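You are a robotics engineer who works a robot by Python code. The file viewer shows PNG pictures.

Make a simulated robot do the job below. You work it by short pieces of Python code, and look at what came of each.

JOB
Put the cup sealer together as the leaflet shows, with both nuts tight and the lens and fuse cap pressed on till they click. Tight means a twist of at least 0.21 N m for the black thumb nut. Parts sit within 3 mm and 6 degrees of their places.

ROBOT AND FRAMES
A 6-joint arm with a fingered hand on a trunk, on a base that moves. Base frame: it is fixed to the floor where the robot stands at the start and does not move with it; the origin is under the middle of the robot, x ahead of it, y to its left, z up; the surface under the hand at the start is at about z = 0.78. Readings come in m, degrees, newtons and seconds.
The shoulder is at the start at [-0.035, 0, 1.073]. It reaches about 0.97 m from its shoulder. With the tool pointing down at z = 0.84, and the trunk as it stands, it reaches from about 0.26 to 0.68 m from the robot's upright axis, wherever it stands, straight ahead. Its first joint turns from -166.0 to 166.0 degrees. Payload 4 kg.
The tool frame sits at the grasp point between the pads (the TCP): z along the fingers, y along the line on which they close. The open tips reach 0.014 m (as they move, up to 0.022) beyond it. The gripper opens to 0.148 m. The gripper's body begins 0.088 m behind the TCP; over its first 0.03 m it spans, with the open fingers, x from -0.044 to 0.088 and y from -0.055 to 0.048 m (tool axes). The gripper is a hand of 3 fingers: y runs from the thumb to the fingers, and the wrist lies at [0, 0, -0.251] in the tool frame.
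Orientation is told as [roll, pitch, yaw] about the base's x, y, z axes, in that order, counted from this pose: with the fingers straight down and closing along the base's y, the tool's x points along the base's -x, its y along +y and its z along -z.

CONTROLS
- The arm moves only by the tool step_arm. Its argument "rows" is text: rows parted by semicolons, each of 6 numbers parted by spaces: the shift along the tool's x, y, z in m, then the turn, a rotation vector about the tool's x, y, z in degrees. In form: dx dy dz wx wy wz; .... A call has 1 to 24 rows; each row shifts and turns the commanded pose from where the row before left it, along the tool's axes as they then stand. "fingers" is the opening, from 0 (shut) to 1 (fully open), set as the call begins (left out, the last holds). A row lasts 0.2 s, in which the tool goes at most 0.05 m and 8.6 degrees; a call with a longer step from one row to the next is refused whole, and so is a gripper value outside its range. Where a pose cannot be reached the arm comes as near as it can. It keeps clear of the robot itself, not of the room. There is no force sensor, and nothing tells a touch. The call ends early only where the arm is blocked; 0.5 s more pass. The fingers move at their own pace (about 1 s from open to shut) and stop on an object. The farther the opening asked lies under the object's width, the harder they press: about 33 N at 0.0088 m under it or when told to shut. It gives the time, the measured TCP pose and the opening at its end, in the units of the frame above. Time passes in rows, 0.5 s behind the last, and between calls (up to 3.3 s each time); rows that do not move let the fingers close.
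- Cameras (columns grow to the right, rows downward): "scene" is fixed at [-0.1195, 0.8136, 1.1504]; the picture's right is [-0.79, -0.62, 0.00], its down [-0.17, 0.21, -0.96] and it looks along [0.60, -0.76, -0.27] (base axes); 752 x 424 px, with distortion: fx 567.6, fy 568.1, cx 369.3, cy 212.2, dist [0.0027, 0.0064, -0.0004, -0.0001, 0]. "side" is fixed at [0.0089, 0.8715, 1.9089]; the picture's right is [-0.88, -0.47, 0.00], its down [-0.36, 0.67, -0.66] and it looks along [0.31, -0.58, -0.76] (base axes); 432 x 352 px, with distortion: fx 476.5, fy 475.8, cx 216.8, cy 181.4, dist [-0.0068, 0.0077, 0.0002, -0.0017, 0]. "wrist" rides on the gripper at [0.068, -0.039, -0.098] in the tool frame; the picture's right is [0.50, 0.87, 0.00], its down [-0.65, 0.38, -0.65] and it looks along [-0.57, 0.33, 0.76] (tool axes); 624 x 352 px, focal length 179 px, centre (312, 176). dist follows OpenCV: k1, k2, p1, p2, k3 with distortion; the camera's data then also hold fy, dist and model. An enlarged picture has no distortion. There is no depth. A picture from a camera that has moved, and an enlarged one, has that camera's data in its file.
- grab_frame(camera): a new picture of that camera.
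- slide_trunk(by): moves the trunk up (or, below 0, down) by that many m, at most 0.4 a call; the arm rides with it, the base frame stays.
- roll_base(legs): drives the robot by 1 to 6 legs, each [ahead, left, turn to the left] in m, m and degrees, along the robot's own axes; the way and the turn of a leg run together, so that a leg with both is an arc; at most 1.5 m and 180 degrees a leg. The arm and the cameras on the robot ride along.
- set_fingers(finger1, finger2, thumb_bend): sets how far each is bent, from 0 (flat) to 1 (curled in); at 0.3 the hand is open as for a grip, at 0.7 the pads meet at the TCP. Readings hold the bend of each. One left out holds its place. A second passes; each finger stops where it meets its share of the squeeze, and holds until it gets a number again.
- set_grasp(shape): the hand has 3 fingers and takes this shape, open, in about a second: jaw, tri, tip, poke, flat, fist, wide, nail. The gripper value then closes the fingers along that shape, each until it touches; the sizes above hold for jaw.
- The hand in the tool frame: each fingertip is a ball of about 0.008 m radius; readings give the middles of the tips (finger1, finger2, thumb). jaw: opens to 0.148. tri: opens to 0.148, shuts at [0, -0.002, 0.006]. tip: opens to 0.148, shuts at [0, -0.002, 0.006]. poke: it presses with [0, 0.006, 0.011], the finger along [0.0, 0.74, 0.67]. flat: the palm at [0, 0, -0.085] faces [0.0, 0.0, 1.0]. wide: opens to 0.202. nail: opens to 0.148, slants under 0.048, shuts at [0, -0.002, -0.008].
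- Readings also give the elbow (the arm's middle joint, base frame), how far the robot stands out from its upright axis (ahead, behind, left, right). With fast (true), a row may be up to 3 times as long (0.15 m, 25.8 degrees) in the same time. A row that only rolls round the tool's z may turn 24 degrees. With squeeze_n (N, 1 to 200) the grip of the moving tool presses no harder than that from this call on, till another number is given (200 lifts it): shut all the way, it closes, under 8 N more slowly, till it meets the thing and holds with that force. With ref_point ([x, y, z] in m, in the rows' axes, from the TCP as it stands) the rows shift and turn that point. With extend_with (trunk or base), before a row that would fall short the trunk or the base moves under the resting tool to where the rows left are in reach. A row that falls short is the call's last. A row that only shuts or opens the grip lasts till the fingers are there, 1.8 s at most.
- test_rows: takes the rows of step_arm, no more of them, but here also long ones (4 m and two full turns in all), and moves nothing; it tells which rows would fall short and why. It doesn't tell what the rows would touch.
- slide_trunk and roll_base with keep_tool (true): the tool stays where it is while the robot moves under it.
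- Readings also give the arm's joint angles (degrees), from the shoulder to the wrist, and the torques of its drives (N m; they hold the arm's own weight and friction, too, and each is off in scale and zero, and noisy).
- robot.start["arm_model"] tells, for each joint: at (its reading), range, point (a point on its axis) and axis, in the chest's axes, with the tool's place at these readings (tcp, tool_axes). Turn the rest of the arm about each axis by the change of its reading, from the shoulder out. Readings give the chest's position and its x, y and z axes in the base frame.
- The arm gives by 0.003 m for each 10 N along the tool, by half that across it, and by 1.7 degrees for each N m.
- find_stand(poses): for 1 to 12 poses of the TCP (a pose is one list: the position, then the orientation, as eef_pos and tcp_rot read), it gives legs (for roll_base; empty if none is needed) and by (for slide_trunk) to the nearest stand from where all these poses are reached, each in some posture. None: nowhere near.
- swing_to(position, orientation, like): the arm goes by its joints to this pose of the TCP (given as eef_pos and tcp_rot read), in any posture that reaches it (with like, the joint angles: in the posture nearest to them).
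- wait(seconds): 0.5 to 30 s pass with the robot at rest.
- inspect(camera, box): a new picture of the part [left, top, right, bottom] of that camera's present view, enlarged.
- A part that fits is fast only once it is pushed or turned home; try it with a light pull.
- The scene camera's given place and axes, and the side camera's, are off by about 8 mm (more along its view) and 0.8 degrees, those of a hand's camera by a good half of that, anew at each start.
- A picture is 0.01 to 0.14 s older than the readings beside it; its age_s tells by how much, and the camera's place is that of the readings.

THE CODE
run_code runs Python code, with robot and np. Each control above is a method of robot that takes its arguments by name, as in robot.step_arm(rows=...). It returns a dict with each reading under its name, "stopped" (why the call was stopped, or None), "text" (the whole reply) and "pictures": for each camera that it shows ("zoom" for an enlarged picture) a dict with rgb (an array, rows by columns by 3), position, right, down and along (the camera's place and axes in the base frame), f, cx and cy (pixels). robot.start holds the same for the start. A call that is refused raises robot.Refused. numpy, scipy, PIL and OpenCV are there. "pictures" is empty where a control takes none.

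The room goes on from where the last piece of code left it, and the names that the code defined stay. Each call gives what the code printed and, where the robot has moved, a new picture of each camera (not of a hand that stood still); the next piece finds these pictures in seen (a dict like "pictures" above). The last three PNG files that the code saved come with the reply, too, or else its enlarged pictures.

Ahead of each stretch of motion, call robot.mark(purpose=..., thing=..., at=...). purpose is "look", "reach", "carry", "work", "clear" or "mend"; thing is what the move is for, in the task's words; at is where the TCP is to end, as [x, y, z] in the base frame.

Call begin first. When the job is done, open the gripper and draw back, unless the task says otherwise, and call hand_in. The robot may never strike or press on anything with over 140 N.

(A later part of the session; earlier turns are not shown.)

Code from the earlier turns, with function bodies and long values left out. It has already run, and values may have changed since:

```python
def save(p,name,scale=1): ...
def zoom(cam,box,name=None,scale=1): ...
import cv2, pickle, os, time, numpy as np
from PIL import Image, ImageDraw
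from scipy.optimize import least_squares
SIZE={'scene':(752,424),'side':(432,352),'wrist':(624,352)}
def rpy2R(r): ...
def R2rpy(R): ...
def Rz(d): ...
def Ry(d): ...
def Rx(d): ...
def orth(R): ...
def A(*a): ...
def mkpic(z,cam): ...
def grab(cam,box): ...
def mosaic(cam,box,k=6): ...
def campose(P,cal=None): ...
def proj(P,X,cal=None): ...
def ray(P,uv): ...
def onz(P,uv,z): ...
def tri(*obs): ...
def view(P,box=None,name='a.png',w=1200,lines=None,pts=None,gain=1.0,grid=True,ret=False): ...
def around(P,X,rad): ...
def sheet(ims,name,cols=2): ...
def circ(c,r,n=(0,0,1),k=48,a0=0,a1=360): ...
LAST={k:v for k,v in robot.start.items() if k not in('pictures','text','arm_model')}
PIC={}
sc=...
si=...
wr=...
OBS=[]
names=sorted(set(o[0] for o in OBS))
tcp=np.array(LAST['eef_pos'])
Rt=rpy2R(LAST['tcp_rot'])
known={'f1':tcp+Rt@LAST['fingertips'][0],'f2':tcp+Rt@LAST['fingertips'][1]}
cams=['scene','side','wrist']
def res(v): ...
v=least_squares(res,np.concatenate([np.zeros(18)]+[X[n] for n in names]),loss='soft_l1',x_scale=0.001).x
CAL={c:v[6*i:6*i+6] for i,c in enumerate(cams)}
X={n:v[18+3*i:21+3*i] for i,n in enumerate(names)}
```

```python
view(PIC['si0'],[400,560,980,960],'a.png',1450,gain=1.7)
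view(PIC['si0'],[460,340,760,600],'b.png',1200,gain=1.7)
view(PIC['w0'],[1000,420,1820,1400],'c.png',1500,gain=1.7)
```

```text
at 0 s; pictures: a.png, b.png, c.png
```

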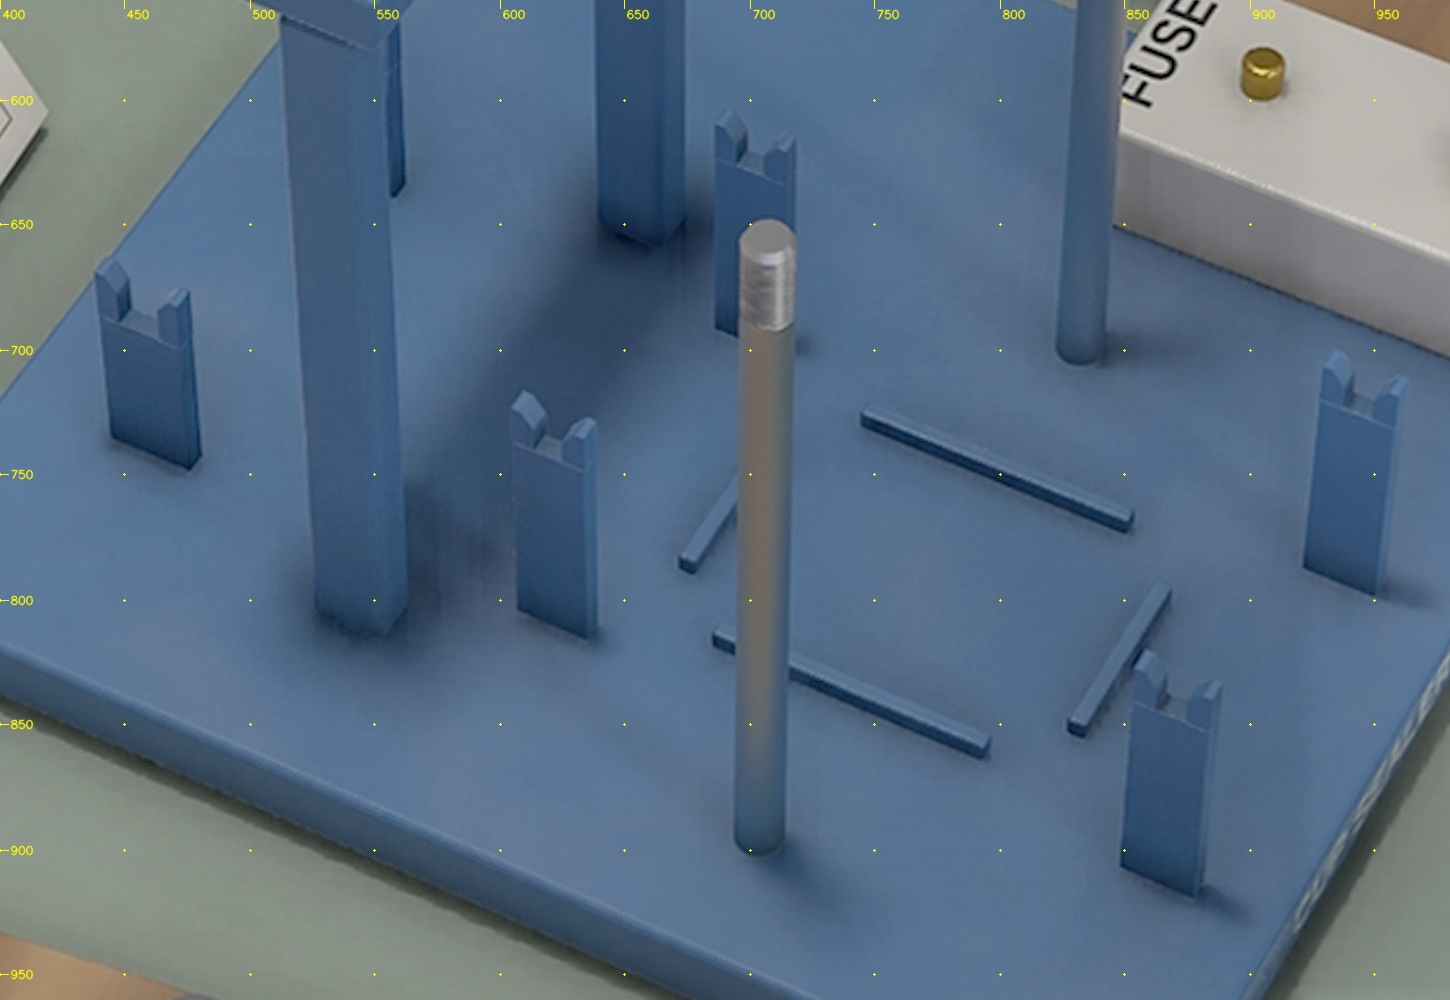

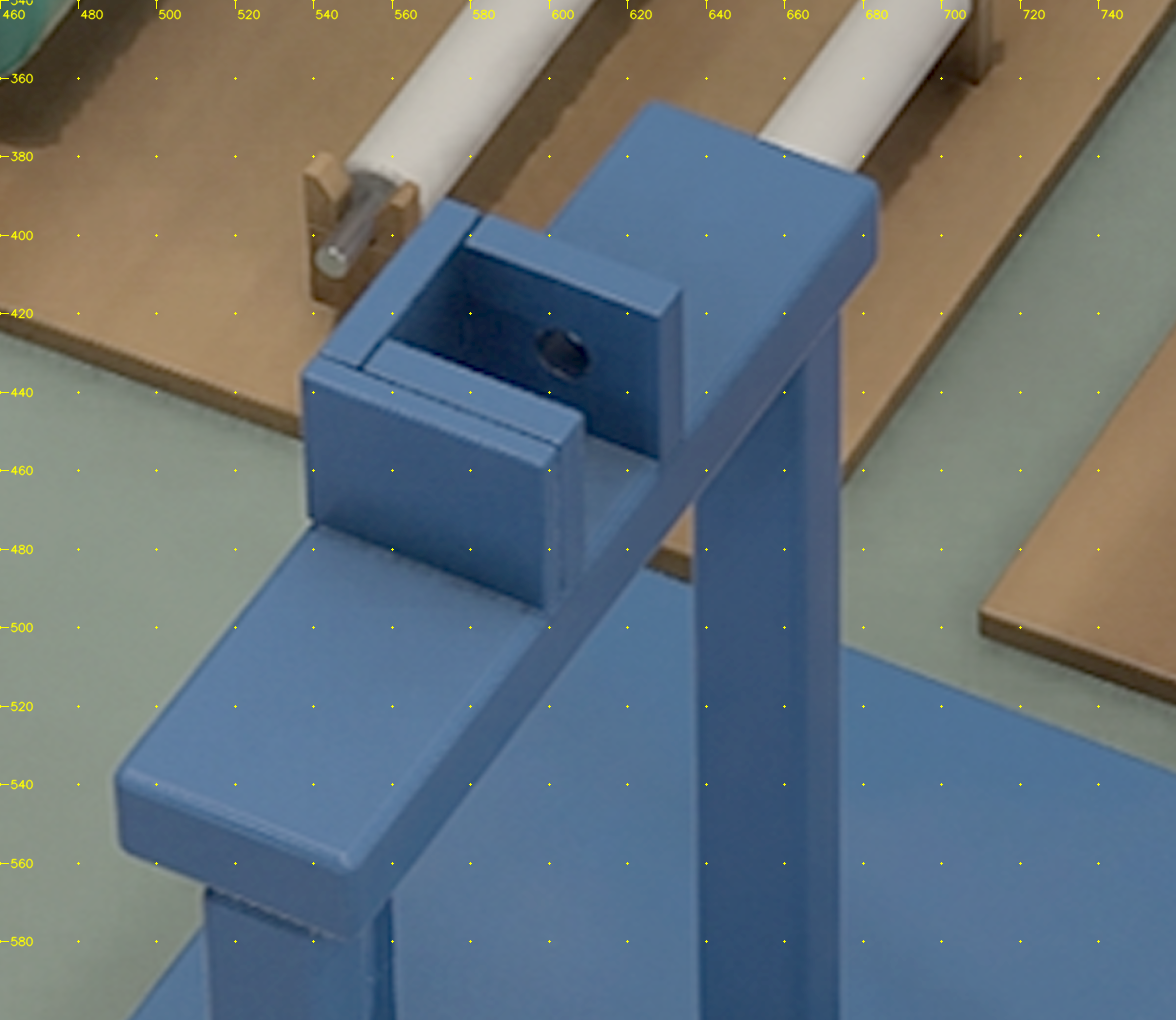

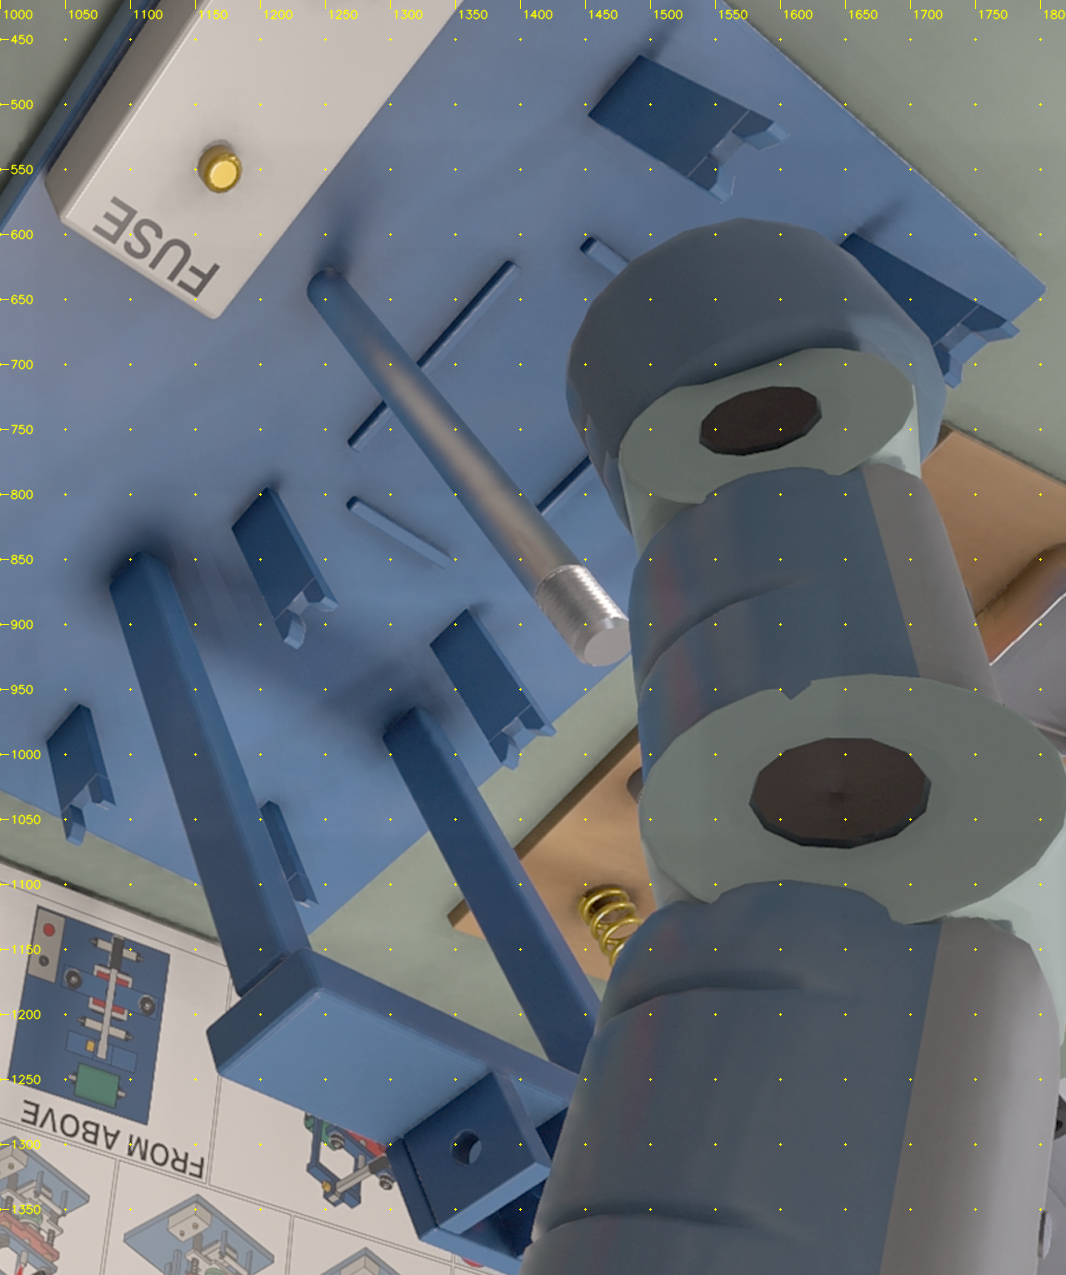

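```python
def cv(box,w):
    l,t,r,b=box; s=min(w/(r-l),w*.85/(b-t)); return lambda x,y:A(l+(x+.5)/s,t+(y+.5)/s)
sa=cv([1200,740,1800,1200],1400); sb=cv([1700,820,2380,1260],1400); s_c=cv([1280,270,1720,640],1300)
ia=cv([400,560,980,960],1450); ib=cv([460,340,760,600],1200); wc=cv([1000,420,1820,1400],1500)
S,I,Wp=PIC['sc0'],PIC['si0'],PIC['w0']
def T(n,*o):
    x,e=tri(*o); print(n,x,e); return x
T('rollfork L back bot',(S,sa(97,629)),(I,ia(110,436)))
T('rollfork L front bot',(S,sa(205,658)),(I,ia(192,469)))
T('rollfork L slot',(S,sa(143,358)),(I,ia(141,333)))
T('rollfork L top back',(S,sa(87,248)),(I,ia(95,270)))
T('rearfork L back bot',(S,sa(664,795)),(I,ia(517,609)))
T('rearfork L front bot',(S,sa(767,825)),(I,ia(588,639)))
T('rearfork L slot',(S,sa(714,398)),(I,ia(548,457)))
T('rearfork L top back',(S,sa(659,303)),(I,ia(511,403)))
T('rearfork R back bot',(S,sa(1076,606)),(I,ia(715,329)))
T('rearfork R slot',(S,sa(1130,230)),(I,ia(750,172)))
T('frontfork L back bot',(S,sb(367,775)),(I,ia(1120,865)))
T('frontfork L front bot',(S,sb(476,807)),(I,ia(1196,897)))
T('frontfork L slot',(S,sb(431,398)),(I,ia(1167,717)))
T('frontfork R back bot',(S,sb(706,580)),(I,ia(1303,567)))
T('frontfork R front bot',(S,sb(811,607)),(I,ia(1376,597)))
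T('frontfork R slot',(S,sb(773,224)),(I,ia(1355,414)))
T('beam L front top',(S,s_c(322,475)),(I,ib(348,862)))
T('beam L back top',(S,s_c(72,438)),(I,ib(117,775)))
T('beam R front top',(S,s_c(1164,292)),(I,ib(877,187)))
T('beam L front bot',(S,s_c(325,618)),(I,ib(348,942)))
T('brk L back top',(S,s_c(387,112)),(I,ib(302,372)))
T('brk L front top',(S,s_c(642,145)),(I,ib(545,462)))
T('brk L inner front top',(S,s_c(708,131)),(I,ib(584,412)))
T('brk R inner front top',(S,s_c(828,108)),(I,ib(660,318)))
T('brk R outer front top',(S,s_c(865,104)),(I,ib(682,289)))
T('brk R inner back top',(S,s_c(616,87)),(I,ib(465,244)))
T('hole R inner',(S,s_c(724,224)),(I,ib(563,353)))
for n,p in dict(ribR_back=(866,410),ribR_front=(1129,514),ribL_back=(718,629),ribL_front=(986,738),ribF_R=(1164,587),ribF_L=(1077,722),ribB_L=(687,561)).items(): print(n,onz(I,ia(*p),0.800))
for n,p in dict(legL=(341,770),legL2=(437,800),legL3=(488,775),rollR1=(522,460),rollR2=(630,487),rollR3=(650,478)).items(): print(n,onz(S,sa(*p),0.7965))
view(PIC['sc0'],[1300,540,2080,900],'a.png',1500,gain=1.2)
view(PIC['w0'],[230,630,780,1200],'b.png',1400,gain=1.2)
view(PIC['si0'],[370,60,880,430],'c.png',1500,gain=1.4)
```

```text
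rollfork L back bot [0.5528 0.1181 0.7975] [np.float64(0.0), np.float64(0.0)]
rollfork L front bot [0.5337 0.1183 0.7981] [np.float64(0.21), np.float64(0.21)]
rollfork L slot [0.5423 0.1192 0.8363] [np.float64(0.12), np.float64(0.12)]
rollfork L top back [0.5526 0.1181 0.8484] [np.float64(0.08), np.float64(0.08)]
rearfork L back bot [0.4589 0.1183 0.7977] [np.float64(0.02), np.float64(0.02)]
rearfork L front bot [0.4429 0.1183 0.7977] [np.float64(0.03), np.float64(0.03)]
rearfork L slot [0.4506 0.1186 0.8498] [np.float64(0.08), np.float64(0.08)]
rearfork L top back [0.4595 0.1175 0.8596] [np.float64(0.24), np.float64(0.24)]
rearfork R back bot [0.4584 0.0362 0.7983] [np.float64(0.01), np.float64(0.01)]
rearfork R slot [0.4506 0.036  0.8503] [np.float64(0.1), np.float64(0.1)]
frontfork L back bot [0.3268 0.1184 0.7977] [np.float64(0.1), np.float64(0.1)]
frontfork L front bot [0.3107 0.1183 0.7977] [np.float64(0.09), np.float64(0.09)]
frontfork L slot [0.3189 0.119  0.8498] [np.float64(0.27), np.float64(0.27)]
frontfork R back bot [0.3268 0.0357 0.7979] [np.float64(0.08), np.float64(0.08)]
frontfork R front bot [0.3107 0.0358 0.798 ] [np.float64(0.04), np.float64(0.04)]
frontfork R slot [0.3189 0.0361 0.8501] [np.float64(0.2), np.float64(0.2)]
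beam L front top [0.4736 0.1377 0.9838] [np.float64(0.3), np.float64(0.3)]
beam L back top [0.5034 0.1383 0.9838] [np.float64(0.24), np.float64(0.24)]
beam R front top [0.4729 0.0126 0.9841] [np.float64(0.18), np.float64(0.18)]
beam L front bot [0.4738 0.1378 0.9707] [np.float64(0.02), np.float64(0.02)]
brk L back top [0.5041 0.0932 1.0084] [np.float64(0.2), np.float64(0.2)]
brk L front top [0.4729 0.093  1.0083] [np.float64(0.53), np.float64(0.53)]
brk L inner front top [0.4727 0.084  1.0085] [np.float64(0.33), np.float64(0.33)]
brk R inner front top [0.4723 0.0665 1.0086] [np.float64(0.28), np.float64(0.28)]
brk R outer front top [0.4725 0.0608 1.0083] [np.float64(0.19), np.float64(0.19)]
brk R inner back top [0.4984 0.0662 1.0082] [np.float64(0.41), np.float64(0.41)]
hole R inner [0.4858 0.0657 0.9962] [np.float64(0.22), np.float64(0.22)]
ribR_back [0.4208 0.042  0.8   ]
ribR_front [0.3623 0.0413 0.8   ]
ribL_back [0.4207 0.1056 0.8   ]
ribL_front [0.3623 0.1047 0.8   ]
ribF_R [0.3481 0.0547 0.8   ]
ribF_L [0.3485 0.0929 0.8   ]
ribB_L [0.4342 0.0934 0.8   ]
legL [0.497  0.1339 0.7965]
legL2 [0.4813 0.1341 0.7965]
legL3 [0.4819 0.1241 0.7965]
rollR1 [0.5552 0.0324 0.7965]
rollR2 [0.5365 0.0319 0.7965]
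rollR3 [0.5368 0.0274 0.7965]
at 0 s; pictures: a.png, b.png, c.png
```

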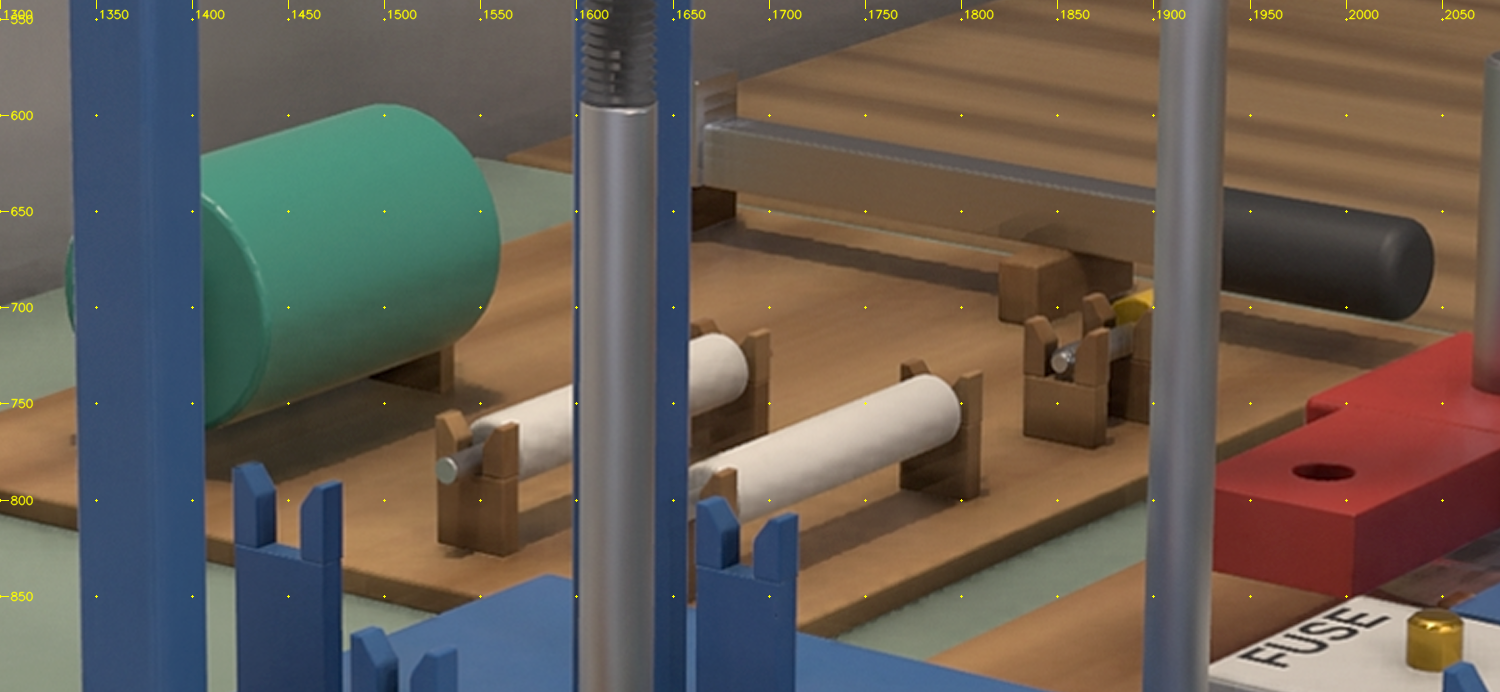

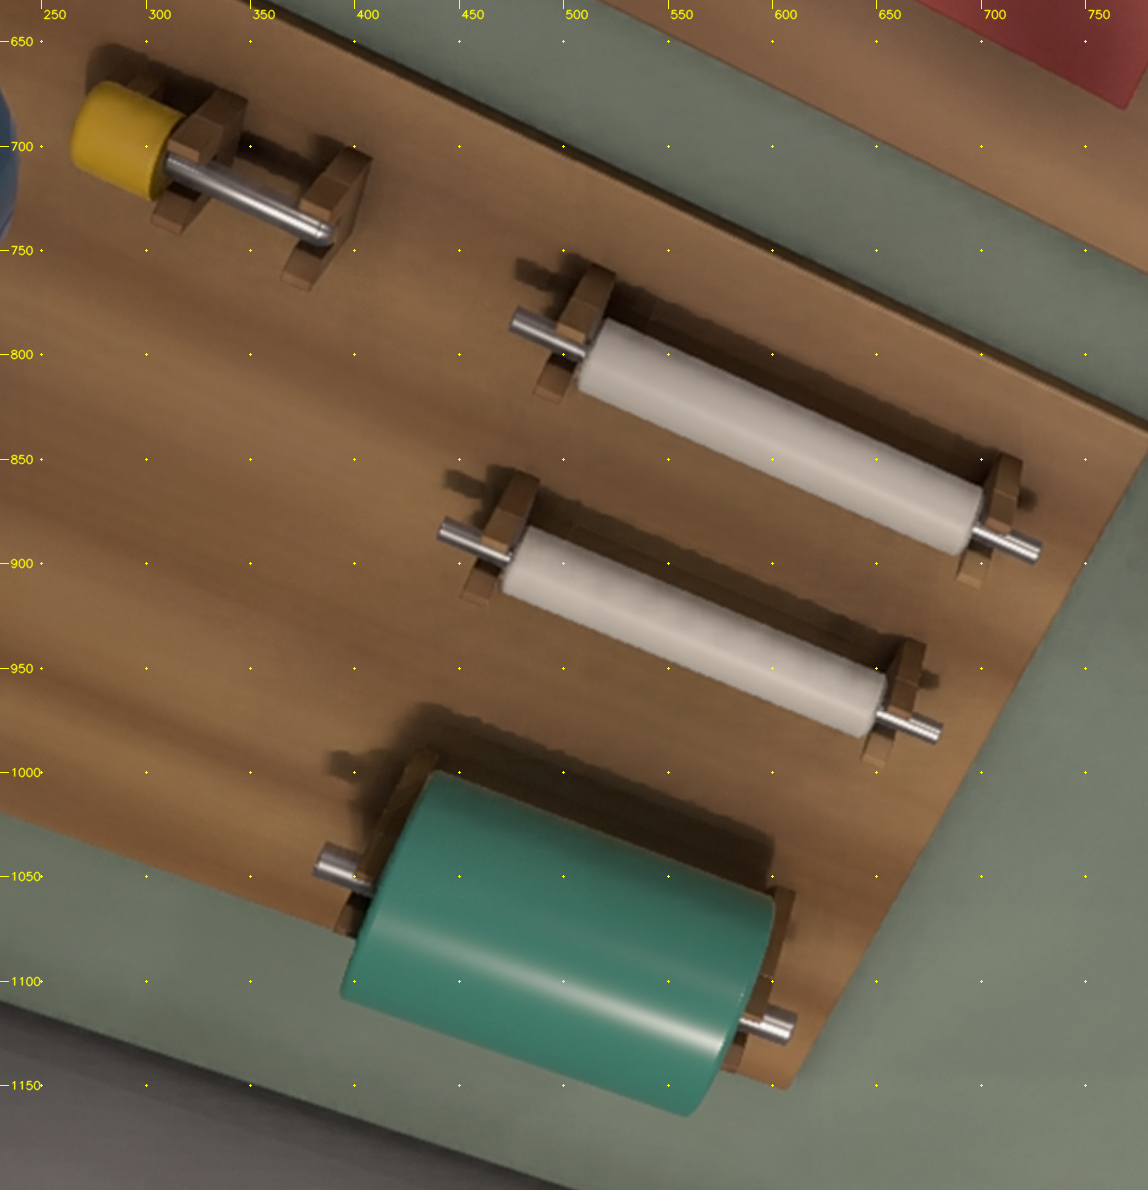

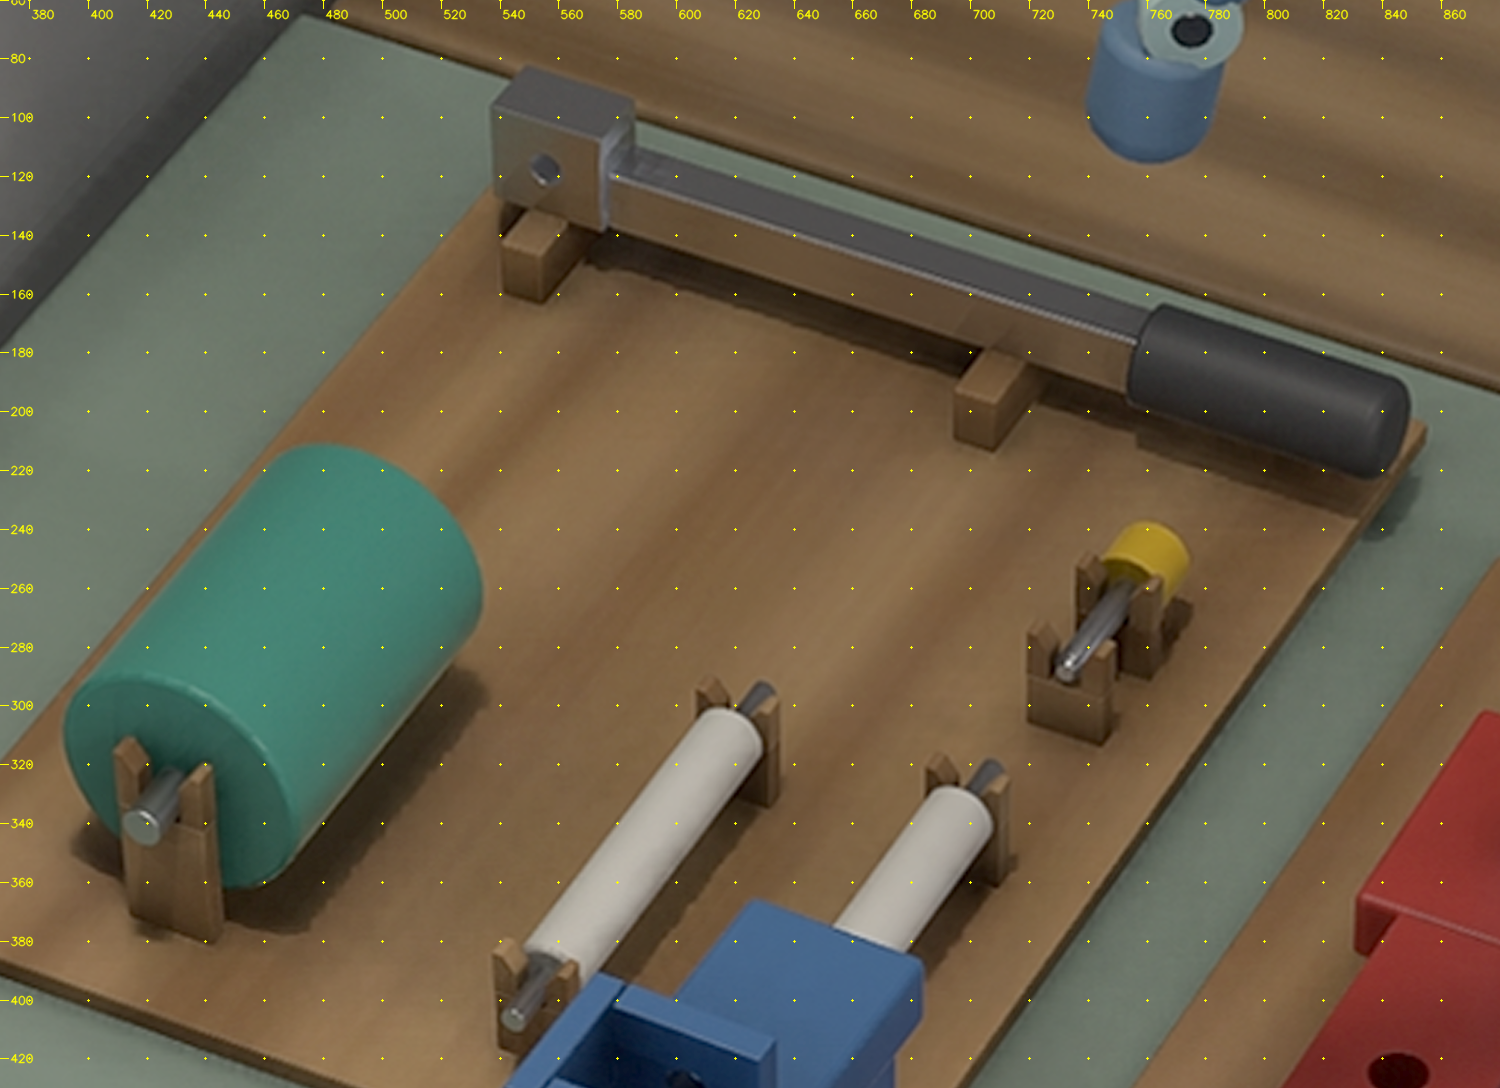

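```python
lib2=r'''
# ---- primitives (metres) ----
def Box(c,h,R=np.eye(3),e=True): return dict(t='box',c=np.asarray(c,float),h=np.asarray(h,float),R=R,e=e)
def Cyl(a,b,r,ends=(1,1),e=True): return dict(t='cyl',a=np.asarray(a,float),b=np.asarray(b,float),r=r,ends=ends,e=e)
def Ring(c,r,n=(0,0,1)): return dict(t='ring',c=np.asarray(c,float),r=r,n=np.asarray(n,float),e=True)
def Sph(c,r,e=True): return dict(t='sph',c=np.asarray(c,float),r=r,e=e)
def Seg(a,b): return dict(t='seg',a=np.asarray(a,float),b=np.asarray(b,float),e=True)
def xf(prims,R,t,s=1e-3):
    out=[]
    for q in prims:
        q=dict(q)
        for k in 'abc':
            if k in q: q[k]=t+R@q[k]*s
        if 'n' in q: q['n']=R@q['n']
        if 'R' in q: q['R']=R@q['R']
        for k in 'rh':
            if k in q: q[k]=q[k]*s
        out.append(q)
    return out
def noedge(pr): return [dict(q,e=False) for q in pr]
def cr(a,b): return np.array([a[1]*b[2]-a[2]*b[1],a[2]*b[0]-a[0]*b[2],a[0]*b[1]-a[1]*b[0]])
NS=14; NC=40
TS=((np.arange(NS)+.5)/NS)[:,None]; AC=(np.arange(NC)+.5)*2*np.pi/NC; CC=np.cos(AC)[:,None]; SC=np.sin(AC)[:,None]
def _seg(a,b): return a+(b-a)*TS, np.repeat((b-a)[None],NS,0)
def _cir(c,r,n):
    n=n/np.sqrt(n@n);u=cr(n,A(.36,.48,.8)*A(1,1,0.6));u/=np.sqrt(u@u);v=cr(n,u)
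    return c+r*(CC*u+SC*v), CC*v-SC*u
def samples(prims,cp):
    Xs=[];Ts=[];ids=[]
    for i,q in enumerate(prims):
        if not q['e']: continue
        L=[]
        if q['t']=='seg': L=[_seg(q['a'],q['b'])]
        elif q['t']=='ring': L=[_cir(q['c'],q['r'],q['n'])]
        elif q['t']=='sph':
            d=cp-q['c'];D2=d@d; L=[_cir(q['c']+d*q['r']**2/D2,q['r']*np.sqrt(1-q['r']**2/D2),d)]
        elif q['t']=='cyl':
            n=q['b']-q['a'];n=n/np.sqrt(n@n);d=cp-q['a'];d=d-n*(d@n);D=np.sqrt(d@d);d/=D;w=cr(n,d);c=min(q['r']/D,.999);s=np.sqrt(1-c*c)
            for sg in(1,-1):
                o=q['r']*(c*d+sg*s*w);L.append(_seg(q['a']+o,q['b']+o))
            if q['ends'][0]: L.append(_cir(q['a'],q['r'],n))
            if q['ends'][1]: L.append(_cir(q['b'],q['r'],n))
        elif q['t']=='box':
            E=q['R']*q['h']
            for k in range(3):
                for s1 in(1,-1):
                    for s2 in(1,-1):
                        m=q['c']+s1*E[:,(k+1)%3]+s2*E[:,(k+2)%3];L.append(_seg(m-E[:,k],m+E[:,k]))
        for x,t in L: Xs.append(x);Ts.append(t);ids.append(np.full(len(x),i))
    return np.concatenate(Xs),np.concatenate(Ts),np.concatenate(ids)
def visible(prims,cp,Xs,sh=0.00012):
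    vis=np.ones(len(Xs),bool);D=Xs-cp
    with np.errstate(all='ignore'):
      for q in prims:
        s_=sh if q['e'] else 0
        if q['t']=='box':
            o=(cp-q['c'])@q['R'];d=D@q['R'];h=q['h']-s_
            t1=(-h-o)/d;t2=(h-o)/d;lo=np.minimum(t1,t2).max(1);hi=np.maximum(t1,t2).min(1)
        elif q['t']=='cyl':
            n=q['b']-q['a'];Ln=np.sqrt(n@n);n=n/Ln;o=cp-q['a'];on=o@n;dn=D@n;op=o-on*n;dp=D-dn[:,None]*n
            a=(dp*dp).sum(1);b=dp@op;c=op@op-(q['r']-s_)**2;di=np.sqrt(b*b-a*c)
            t1=(s_-on)/dn;t2=(Ln-s_-on)/dn;lo=np.maximum((-b-di)/a,np.minimum(t1,t2));hi=np.minimum((-b+di)/a,np.maximum(t1,t2))
        elif q['t']=='sph':
            o=cp-q['c'];a=(D*D).sum(1);b=D@o;c=o@o-(q['r']-s_)**2;di=np.sqrt(b*b-a*c);lo=(-b-di)/a;hi=(-b+di)/a
        else: continue
        vis&=~((lo<hi)&(lo<1)&(hi>0))
    return vis
def smooth(P):
    if 'g' not in P: P['g']=cv2.GaussianBlur(np.sqrt(P['rgb'].astype(np.float32)*255),(0,0),0.9)
    return P['g']
def findedge(P,uv,n,k,thr):
    s=np.arange(-k-1.,k+1.01,.5);g=smooth(P);t=np.c_[-n[:,1],n[:,0]];pr=0
    for o in(-1.5,0,1.5):
        q=uv[:,None]+s[None,:,None]*n[:,None]+o*t[:,None]-.5
        pr=pr+cv2.remap(g,q[...,0].astype(np.float32),q[...,1].astype(np.float32),cv2.INTER_LINEAR,borderMode=cv2.BORDER_REPLICATE)/3
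    m=np.linalg.norm(pr[:,2:]-pr[:,:-2],axis=2);s=s[1:-1]
    pk=(m[:,1:-1]>=m[:,:-2])&(m[:,1:-1]>=m[:,2:])
    sc=m[:,1:-1]*pk*np.exp(-.5*(s[1:-1]/(.8*k))**2);j=sc.argmax(1)+1;i=np.arange(len(j))
    a,b,c=m[i,j-1],m[i,j],m[i,j+1];off=s[j]+.5*np.clip(.5*(a-c)/np.minimum(a-2*b+c,-1e-6),-1,1)
    return off,b*(sc.max(1)>0)*(b>thr)
def getcal(p):
    if 'scene0' not in p: return CAL
    return {c:np.array([p[c+str(i)] for i in range(6)])*1e-3 for c in SIZE}
def calpar(): return {c+str(i):CAL[c][i]*1e3 for c in SIZE for i in range(6)}
def efit(model,p,pics,free,ks=(6,4,2.5,2),prior=None,thr=3,quiet=False,pw=None):
    # model(p,P)->prims ; p dict ; prior {name:(value,sigma)}
    p=dict(p);free=free.split() if isinstance(free,str) else list(free);prior=prior or {}
    def uvs(pp,P):
        cal=getcal(pp);cp,R=campose(P,cal);pr=model(pp,P);Xs,Ts,ids=samples(pr,cp);return proj(P,Xs,cal),Xs,Ts,pr,cp,R,cal
    for k in ks:
        rows=[];rs=[];ws=[];info=[]
        for ip,P in enumerate(pics):
            uv,Xs,Ts,pr,cp,R,cal=uvs(p,P);H,W=P['rgb'].shape[:2]
            ok=(uv[:,0]>k+2)&(uv[:,0]<W-k-2)&(uv[:,1]>k+2)&(uv[:,1]<H-k-2)&((Xs-cp)@R[:,2]>.01)
            ok[ok]=visible(pr,cp,Xs[ok])
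            if ok.sum()<2: info.append((0,0));continue
            t=proj(P,Xs+Ts/np.linalg.norm(Ts,axis=1)[:,None]*1e-4,cal)-uv;t/=np.linalg.norm(t,axis=1)[:,None];n=np.c_[-t[:,1],t[:,0]][ok]
            off,m=findedge(P,uv[ok],n,k*P.get('ks',1),thr)
            J=np.zeros((ok.sum(),len(free)))
            for j,f in enumerate(free):
                if f[:-1] in SIZE and f[:-1]!=P['cam']: continue
                if '@' in f and f.split('@')[1]!=P.get('key'): continue
                J[:,j]=((uvs(dict(p,**{f:p[f]+.02}),P)[0]-uv)[ok]*n).sum(1)/.02
            g=m>0;w=np.minimum(m[g]/12,1)*(pw[ip] if pw else 1)/P.get('ks',1)**2
            rows.append(J[g]);rs.append(off[g]);ws.append(w);info.append((int(g.sum()),round(float(np.median(np.abs(off[g]))),2) if g.any() else 0))
        J=np.concatenate(rows);r=np.concatenate(rs);w0=np.concatenate(ws)/6
        Pi=np.array([1/prior[f][1]**2 if f in prior else 1/25. for f in free]);pe=np.array([prior[f][0]-p[f] if f in prior else 0 for f in free])
        d=np.zeros(len(free))
        for it in range(8):
            w=w0/(1+((r-J@d)/max(k/3,.7))**2);Hs=J.T@(J*w[:,None])+np.diag(Pi);d=np.linalg.solve(Hs,J.T@(w*r)+Pi*pe)
        for f,x in zip(free,d): p[f]+=x
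    sd=np.sqrt(np.diag(np.linalg.inv(Hs)))
    if not quiet: print(' '.join('%s=%.2f(%.2f)'%(f,p[f],s) for f,s in zip(free,sd)),info)
    return p
def overlay(P,prims,box=None,name='a.png',w=1200,gain=1.3,ret=False,grid=False,pad=15):
    cp,R=campose(P);Xs,Ts,ids=samples(prims,cp);v=visible(prims,cp,Xs)&((Xs-cp)@R[:,2]>.01);uv=proj(P,Xs[v]);H,W=P['rgb'].shape[:2]
    if box is None:
        box=[max(uv[:,0].min()-pad,0),max(uv[:,1].min()-pad,0),min(uv[:,0].max()+pad,W),min(uv[:,1].max()+pad,H)]
    im=view(P,box,w=w,gain=gain,ret=True,grid=grid);l,t,r,b=[int(round(x)) for x in box]; s=min(w/(r-l),w*0.85/(b-t))
    for q in (uv-[l,t])*s-.5:
        if np.abs(q).max()<1e4: cv2.circle(im,tuple(int(x) for x in np.round(q*16)),17,(255,0,255),-1,cv2.LINE_AA,4)
    if ret: return im
    Image.fromarray(im).save(name)
def poseof(p,n): return Rz(p.get(n+'_yaw',0))@Ry(p.get(n+'_ry',0))@Rx(p.get(n+'_rx',0)), A(p[n+'_x'],p[n+'_y'],p[n+'_z'])*1e-3
def bx(x0,x1,y0,y1,z0,z1,e=True): return Box([(x0+x1)/2,(y0+y1)/2,(z0+z1)/2],[abs(x1-x0)/2,abs(y1-y0)/2,abs(z1-z0)/2],e=e)
def fork(u,v0,v1,w,hs,ht,sl,h0=0):
    return [bx(u-w/2,u+w/2,v0,v1,h0,hs),bx(u-w/2,u-sl/2,v0,v1,hs,ht-4,False),bx(u+sl/2,u+w/2,v0,v1,hs,ht-4,False)]+[Seg([u+s*w/2,v,hs],[u+s*w/2,v,ht]) for s in(1,-1) for v in (v0,v1)]+[Seg([u+s*sl/2,v,hs],[u+s*sl/2,v,ht-4]) for s in(1,-1) for v in (v0,v1)]
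def m_base(p):
    L=[]
    for s in(1,-1):
        L+=[Cyl([0,s*p['pv'],0],[0,s*p['pv'],p['psh']],p['pr'],(1,1)),Cyl([0,s*p['pv'],p['psh']],[0,s*p['pv'],p['ph']-2],p['tr'],(0,0)),Ring([0,s*p['pv'],p['ph']],p['ttr'])]
        L+=fork(p['fu0'],s*p['fvi'],s*p['fvo'],p['fw0'],p['fh0'],p['fh0']+12,p['fs0'])
        for u in('fu1','fu2'): L+=fork(p[u],s*p['fvi'],s*p['fvo'],p['fw1'],p['fh1'],p['fh1']+10,p['fs1'])
        L+=[bx(p['lu0'],p['lu1'],s*p['lv0'],s*p['lv1'],0,p['bh0'])]
        L+=[bx(-p['rl0'],p['rl0'],s*p['rv'],s*(p['rv']+3),0,p['rh']),bx(s*p['ru'],s*(p['ru']+3),-p['rl1'],p['rl1'],0,p['rh'])]
        L+=[bx(p['bu0'],p['ku1'],s*p['kvi'],s*p['kvo'],p['bh1'],p['kh'])]
    L+=[bx(p['bu0'],p['bu1'],-p['bv'],p['bv'],p['bh0'],p['bh1']),bx(p['ku1'],p['bu1'],-p['kvo'],p['kvo'],p['bh1'],p['kh']),bx(p['bu0'],p['bu1'],p['kvo'],p['kvl'],p['bh1'],p['kh'])]
    L+=[Ring([p['hu'],-p['kvi'],p['hh']],p['hr'],(0,1,0)),Ring([p['hu'],-p['kvo'],p['hh']],p['hr'],(0,1,0)),Ring([p['hu'],p['kvi'],p['hh']],p['hr'],(0,1,0))]
    L+=[bx(p['Bu0'],p['Bu1'],p['Bv0'],p['Bv1'],-p['Bt'],0),bx(p['wu0'],p['wu1'],p['wv0'],p['wv1'],0,p['wh'])]
    L+=[Cyl([p['heu'],p['sv'],p['wh']],[p['heu'],p['sv'],p['sh']-1],p['her'],(1,0)),Cyl([p['fuu'],p['sv'],p['wh']],[p['fuu'],p['sv'],p['sh']-1],p['fur'],(1,0)),Ring([p['heu'],p['sv'],p['sh']],p['her']-1),Ring([p['fuu'],p['sv'],p['sh']],p['fur']-1)]
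    return xf(L,*poseof(p,'base'))
def tcp_of(st): return rpy2R(st['tcp_rot']),np.array(st['eef_pos'],float)
def m_hand(p,st,e=True,key=None):
    R,t=tcp_of(st);L=[]
    if key is not None and 'dx@'+key in p: t=t+A(p['dx@'+key],p['dy@'+key],p['dz@'+key])*1e-3
    for tip in st['fingertips']:
        c=np.array(tip)*1e3;d=A(c[0],c[1],0);d/=np.linalg.norm(d);c=c+d*p.get('tipdr',0)
        L+=[Cyl(c+[0,0,p.get('tipdz',0)],c-[0,0,p.get('padl',13)],p.get('padr',8.5),(0,1),e),Sph(c+[0,0,p.get('tipdz',0)],p.get('padr',8.5),e)]
        rr=np.hypot(c[0],c[1]); k1=c-[0,0,19]-d*2; k2=d*(rr*.55+26)+[0,0,-43]; k3=d*35+[0,0,-85]
        L+=[Cyl(k1+[0,0,4],k2,9.5,e=False),Cyl(k2,k3,10.5,e=False),Sph(k2,12,False)]
    return xf(L,R,t)
'''
open('lib2.py','w').write(lib2); exec(lib2)
M=dict(base_x=390.5,base_y=75,base_z=797.8,base_yaw=0,pv=70,psh=155,pr=5,ph=174,tr=4.7,ttr=3.3,fu0=152.6,fvi=39.2,fvo=43.3,fw0=19,fh0=38.5,fs0=7.5,fu1=60.3,fu2=-71.7,fw1=16,fh1=52,fs1=5.5,lu0=89.5,lu1=105,lv0=49,lv1=61,bh0=173,bh1=186,bu0=82,bu1=113.5,bv=63,rl0=30,rv=30.3,rh=4,ru=41.5,rl1=20,ku1=108,kvi=9,kvo=14.5,kvl=18,kh=210.5,hu=95.3,hh=198.3,hr=3.2,Bu0=-98,Bu1=185,Bv0=-155,Bv1=100,Bt=18,wu0=-93,wu1=15,wv0=-148,wv1=-106,wh=29,heu=-63.4,fuu=-11.1,sv=-126.8,sh=36,her=5.2,fur=4)
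for k in PIC: PIC[k]['key']=k
overlay(S,m_base(M),None,'a.png',1500);overlay(I,m_base(M),None,'b.png',1500);overlay(Wp,m_base(M)+m_hand(M,Wp['st']),None,'c.png',1500)
```

```text
at 0 s; pictures: a.png, b.png, c.png
```

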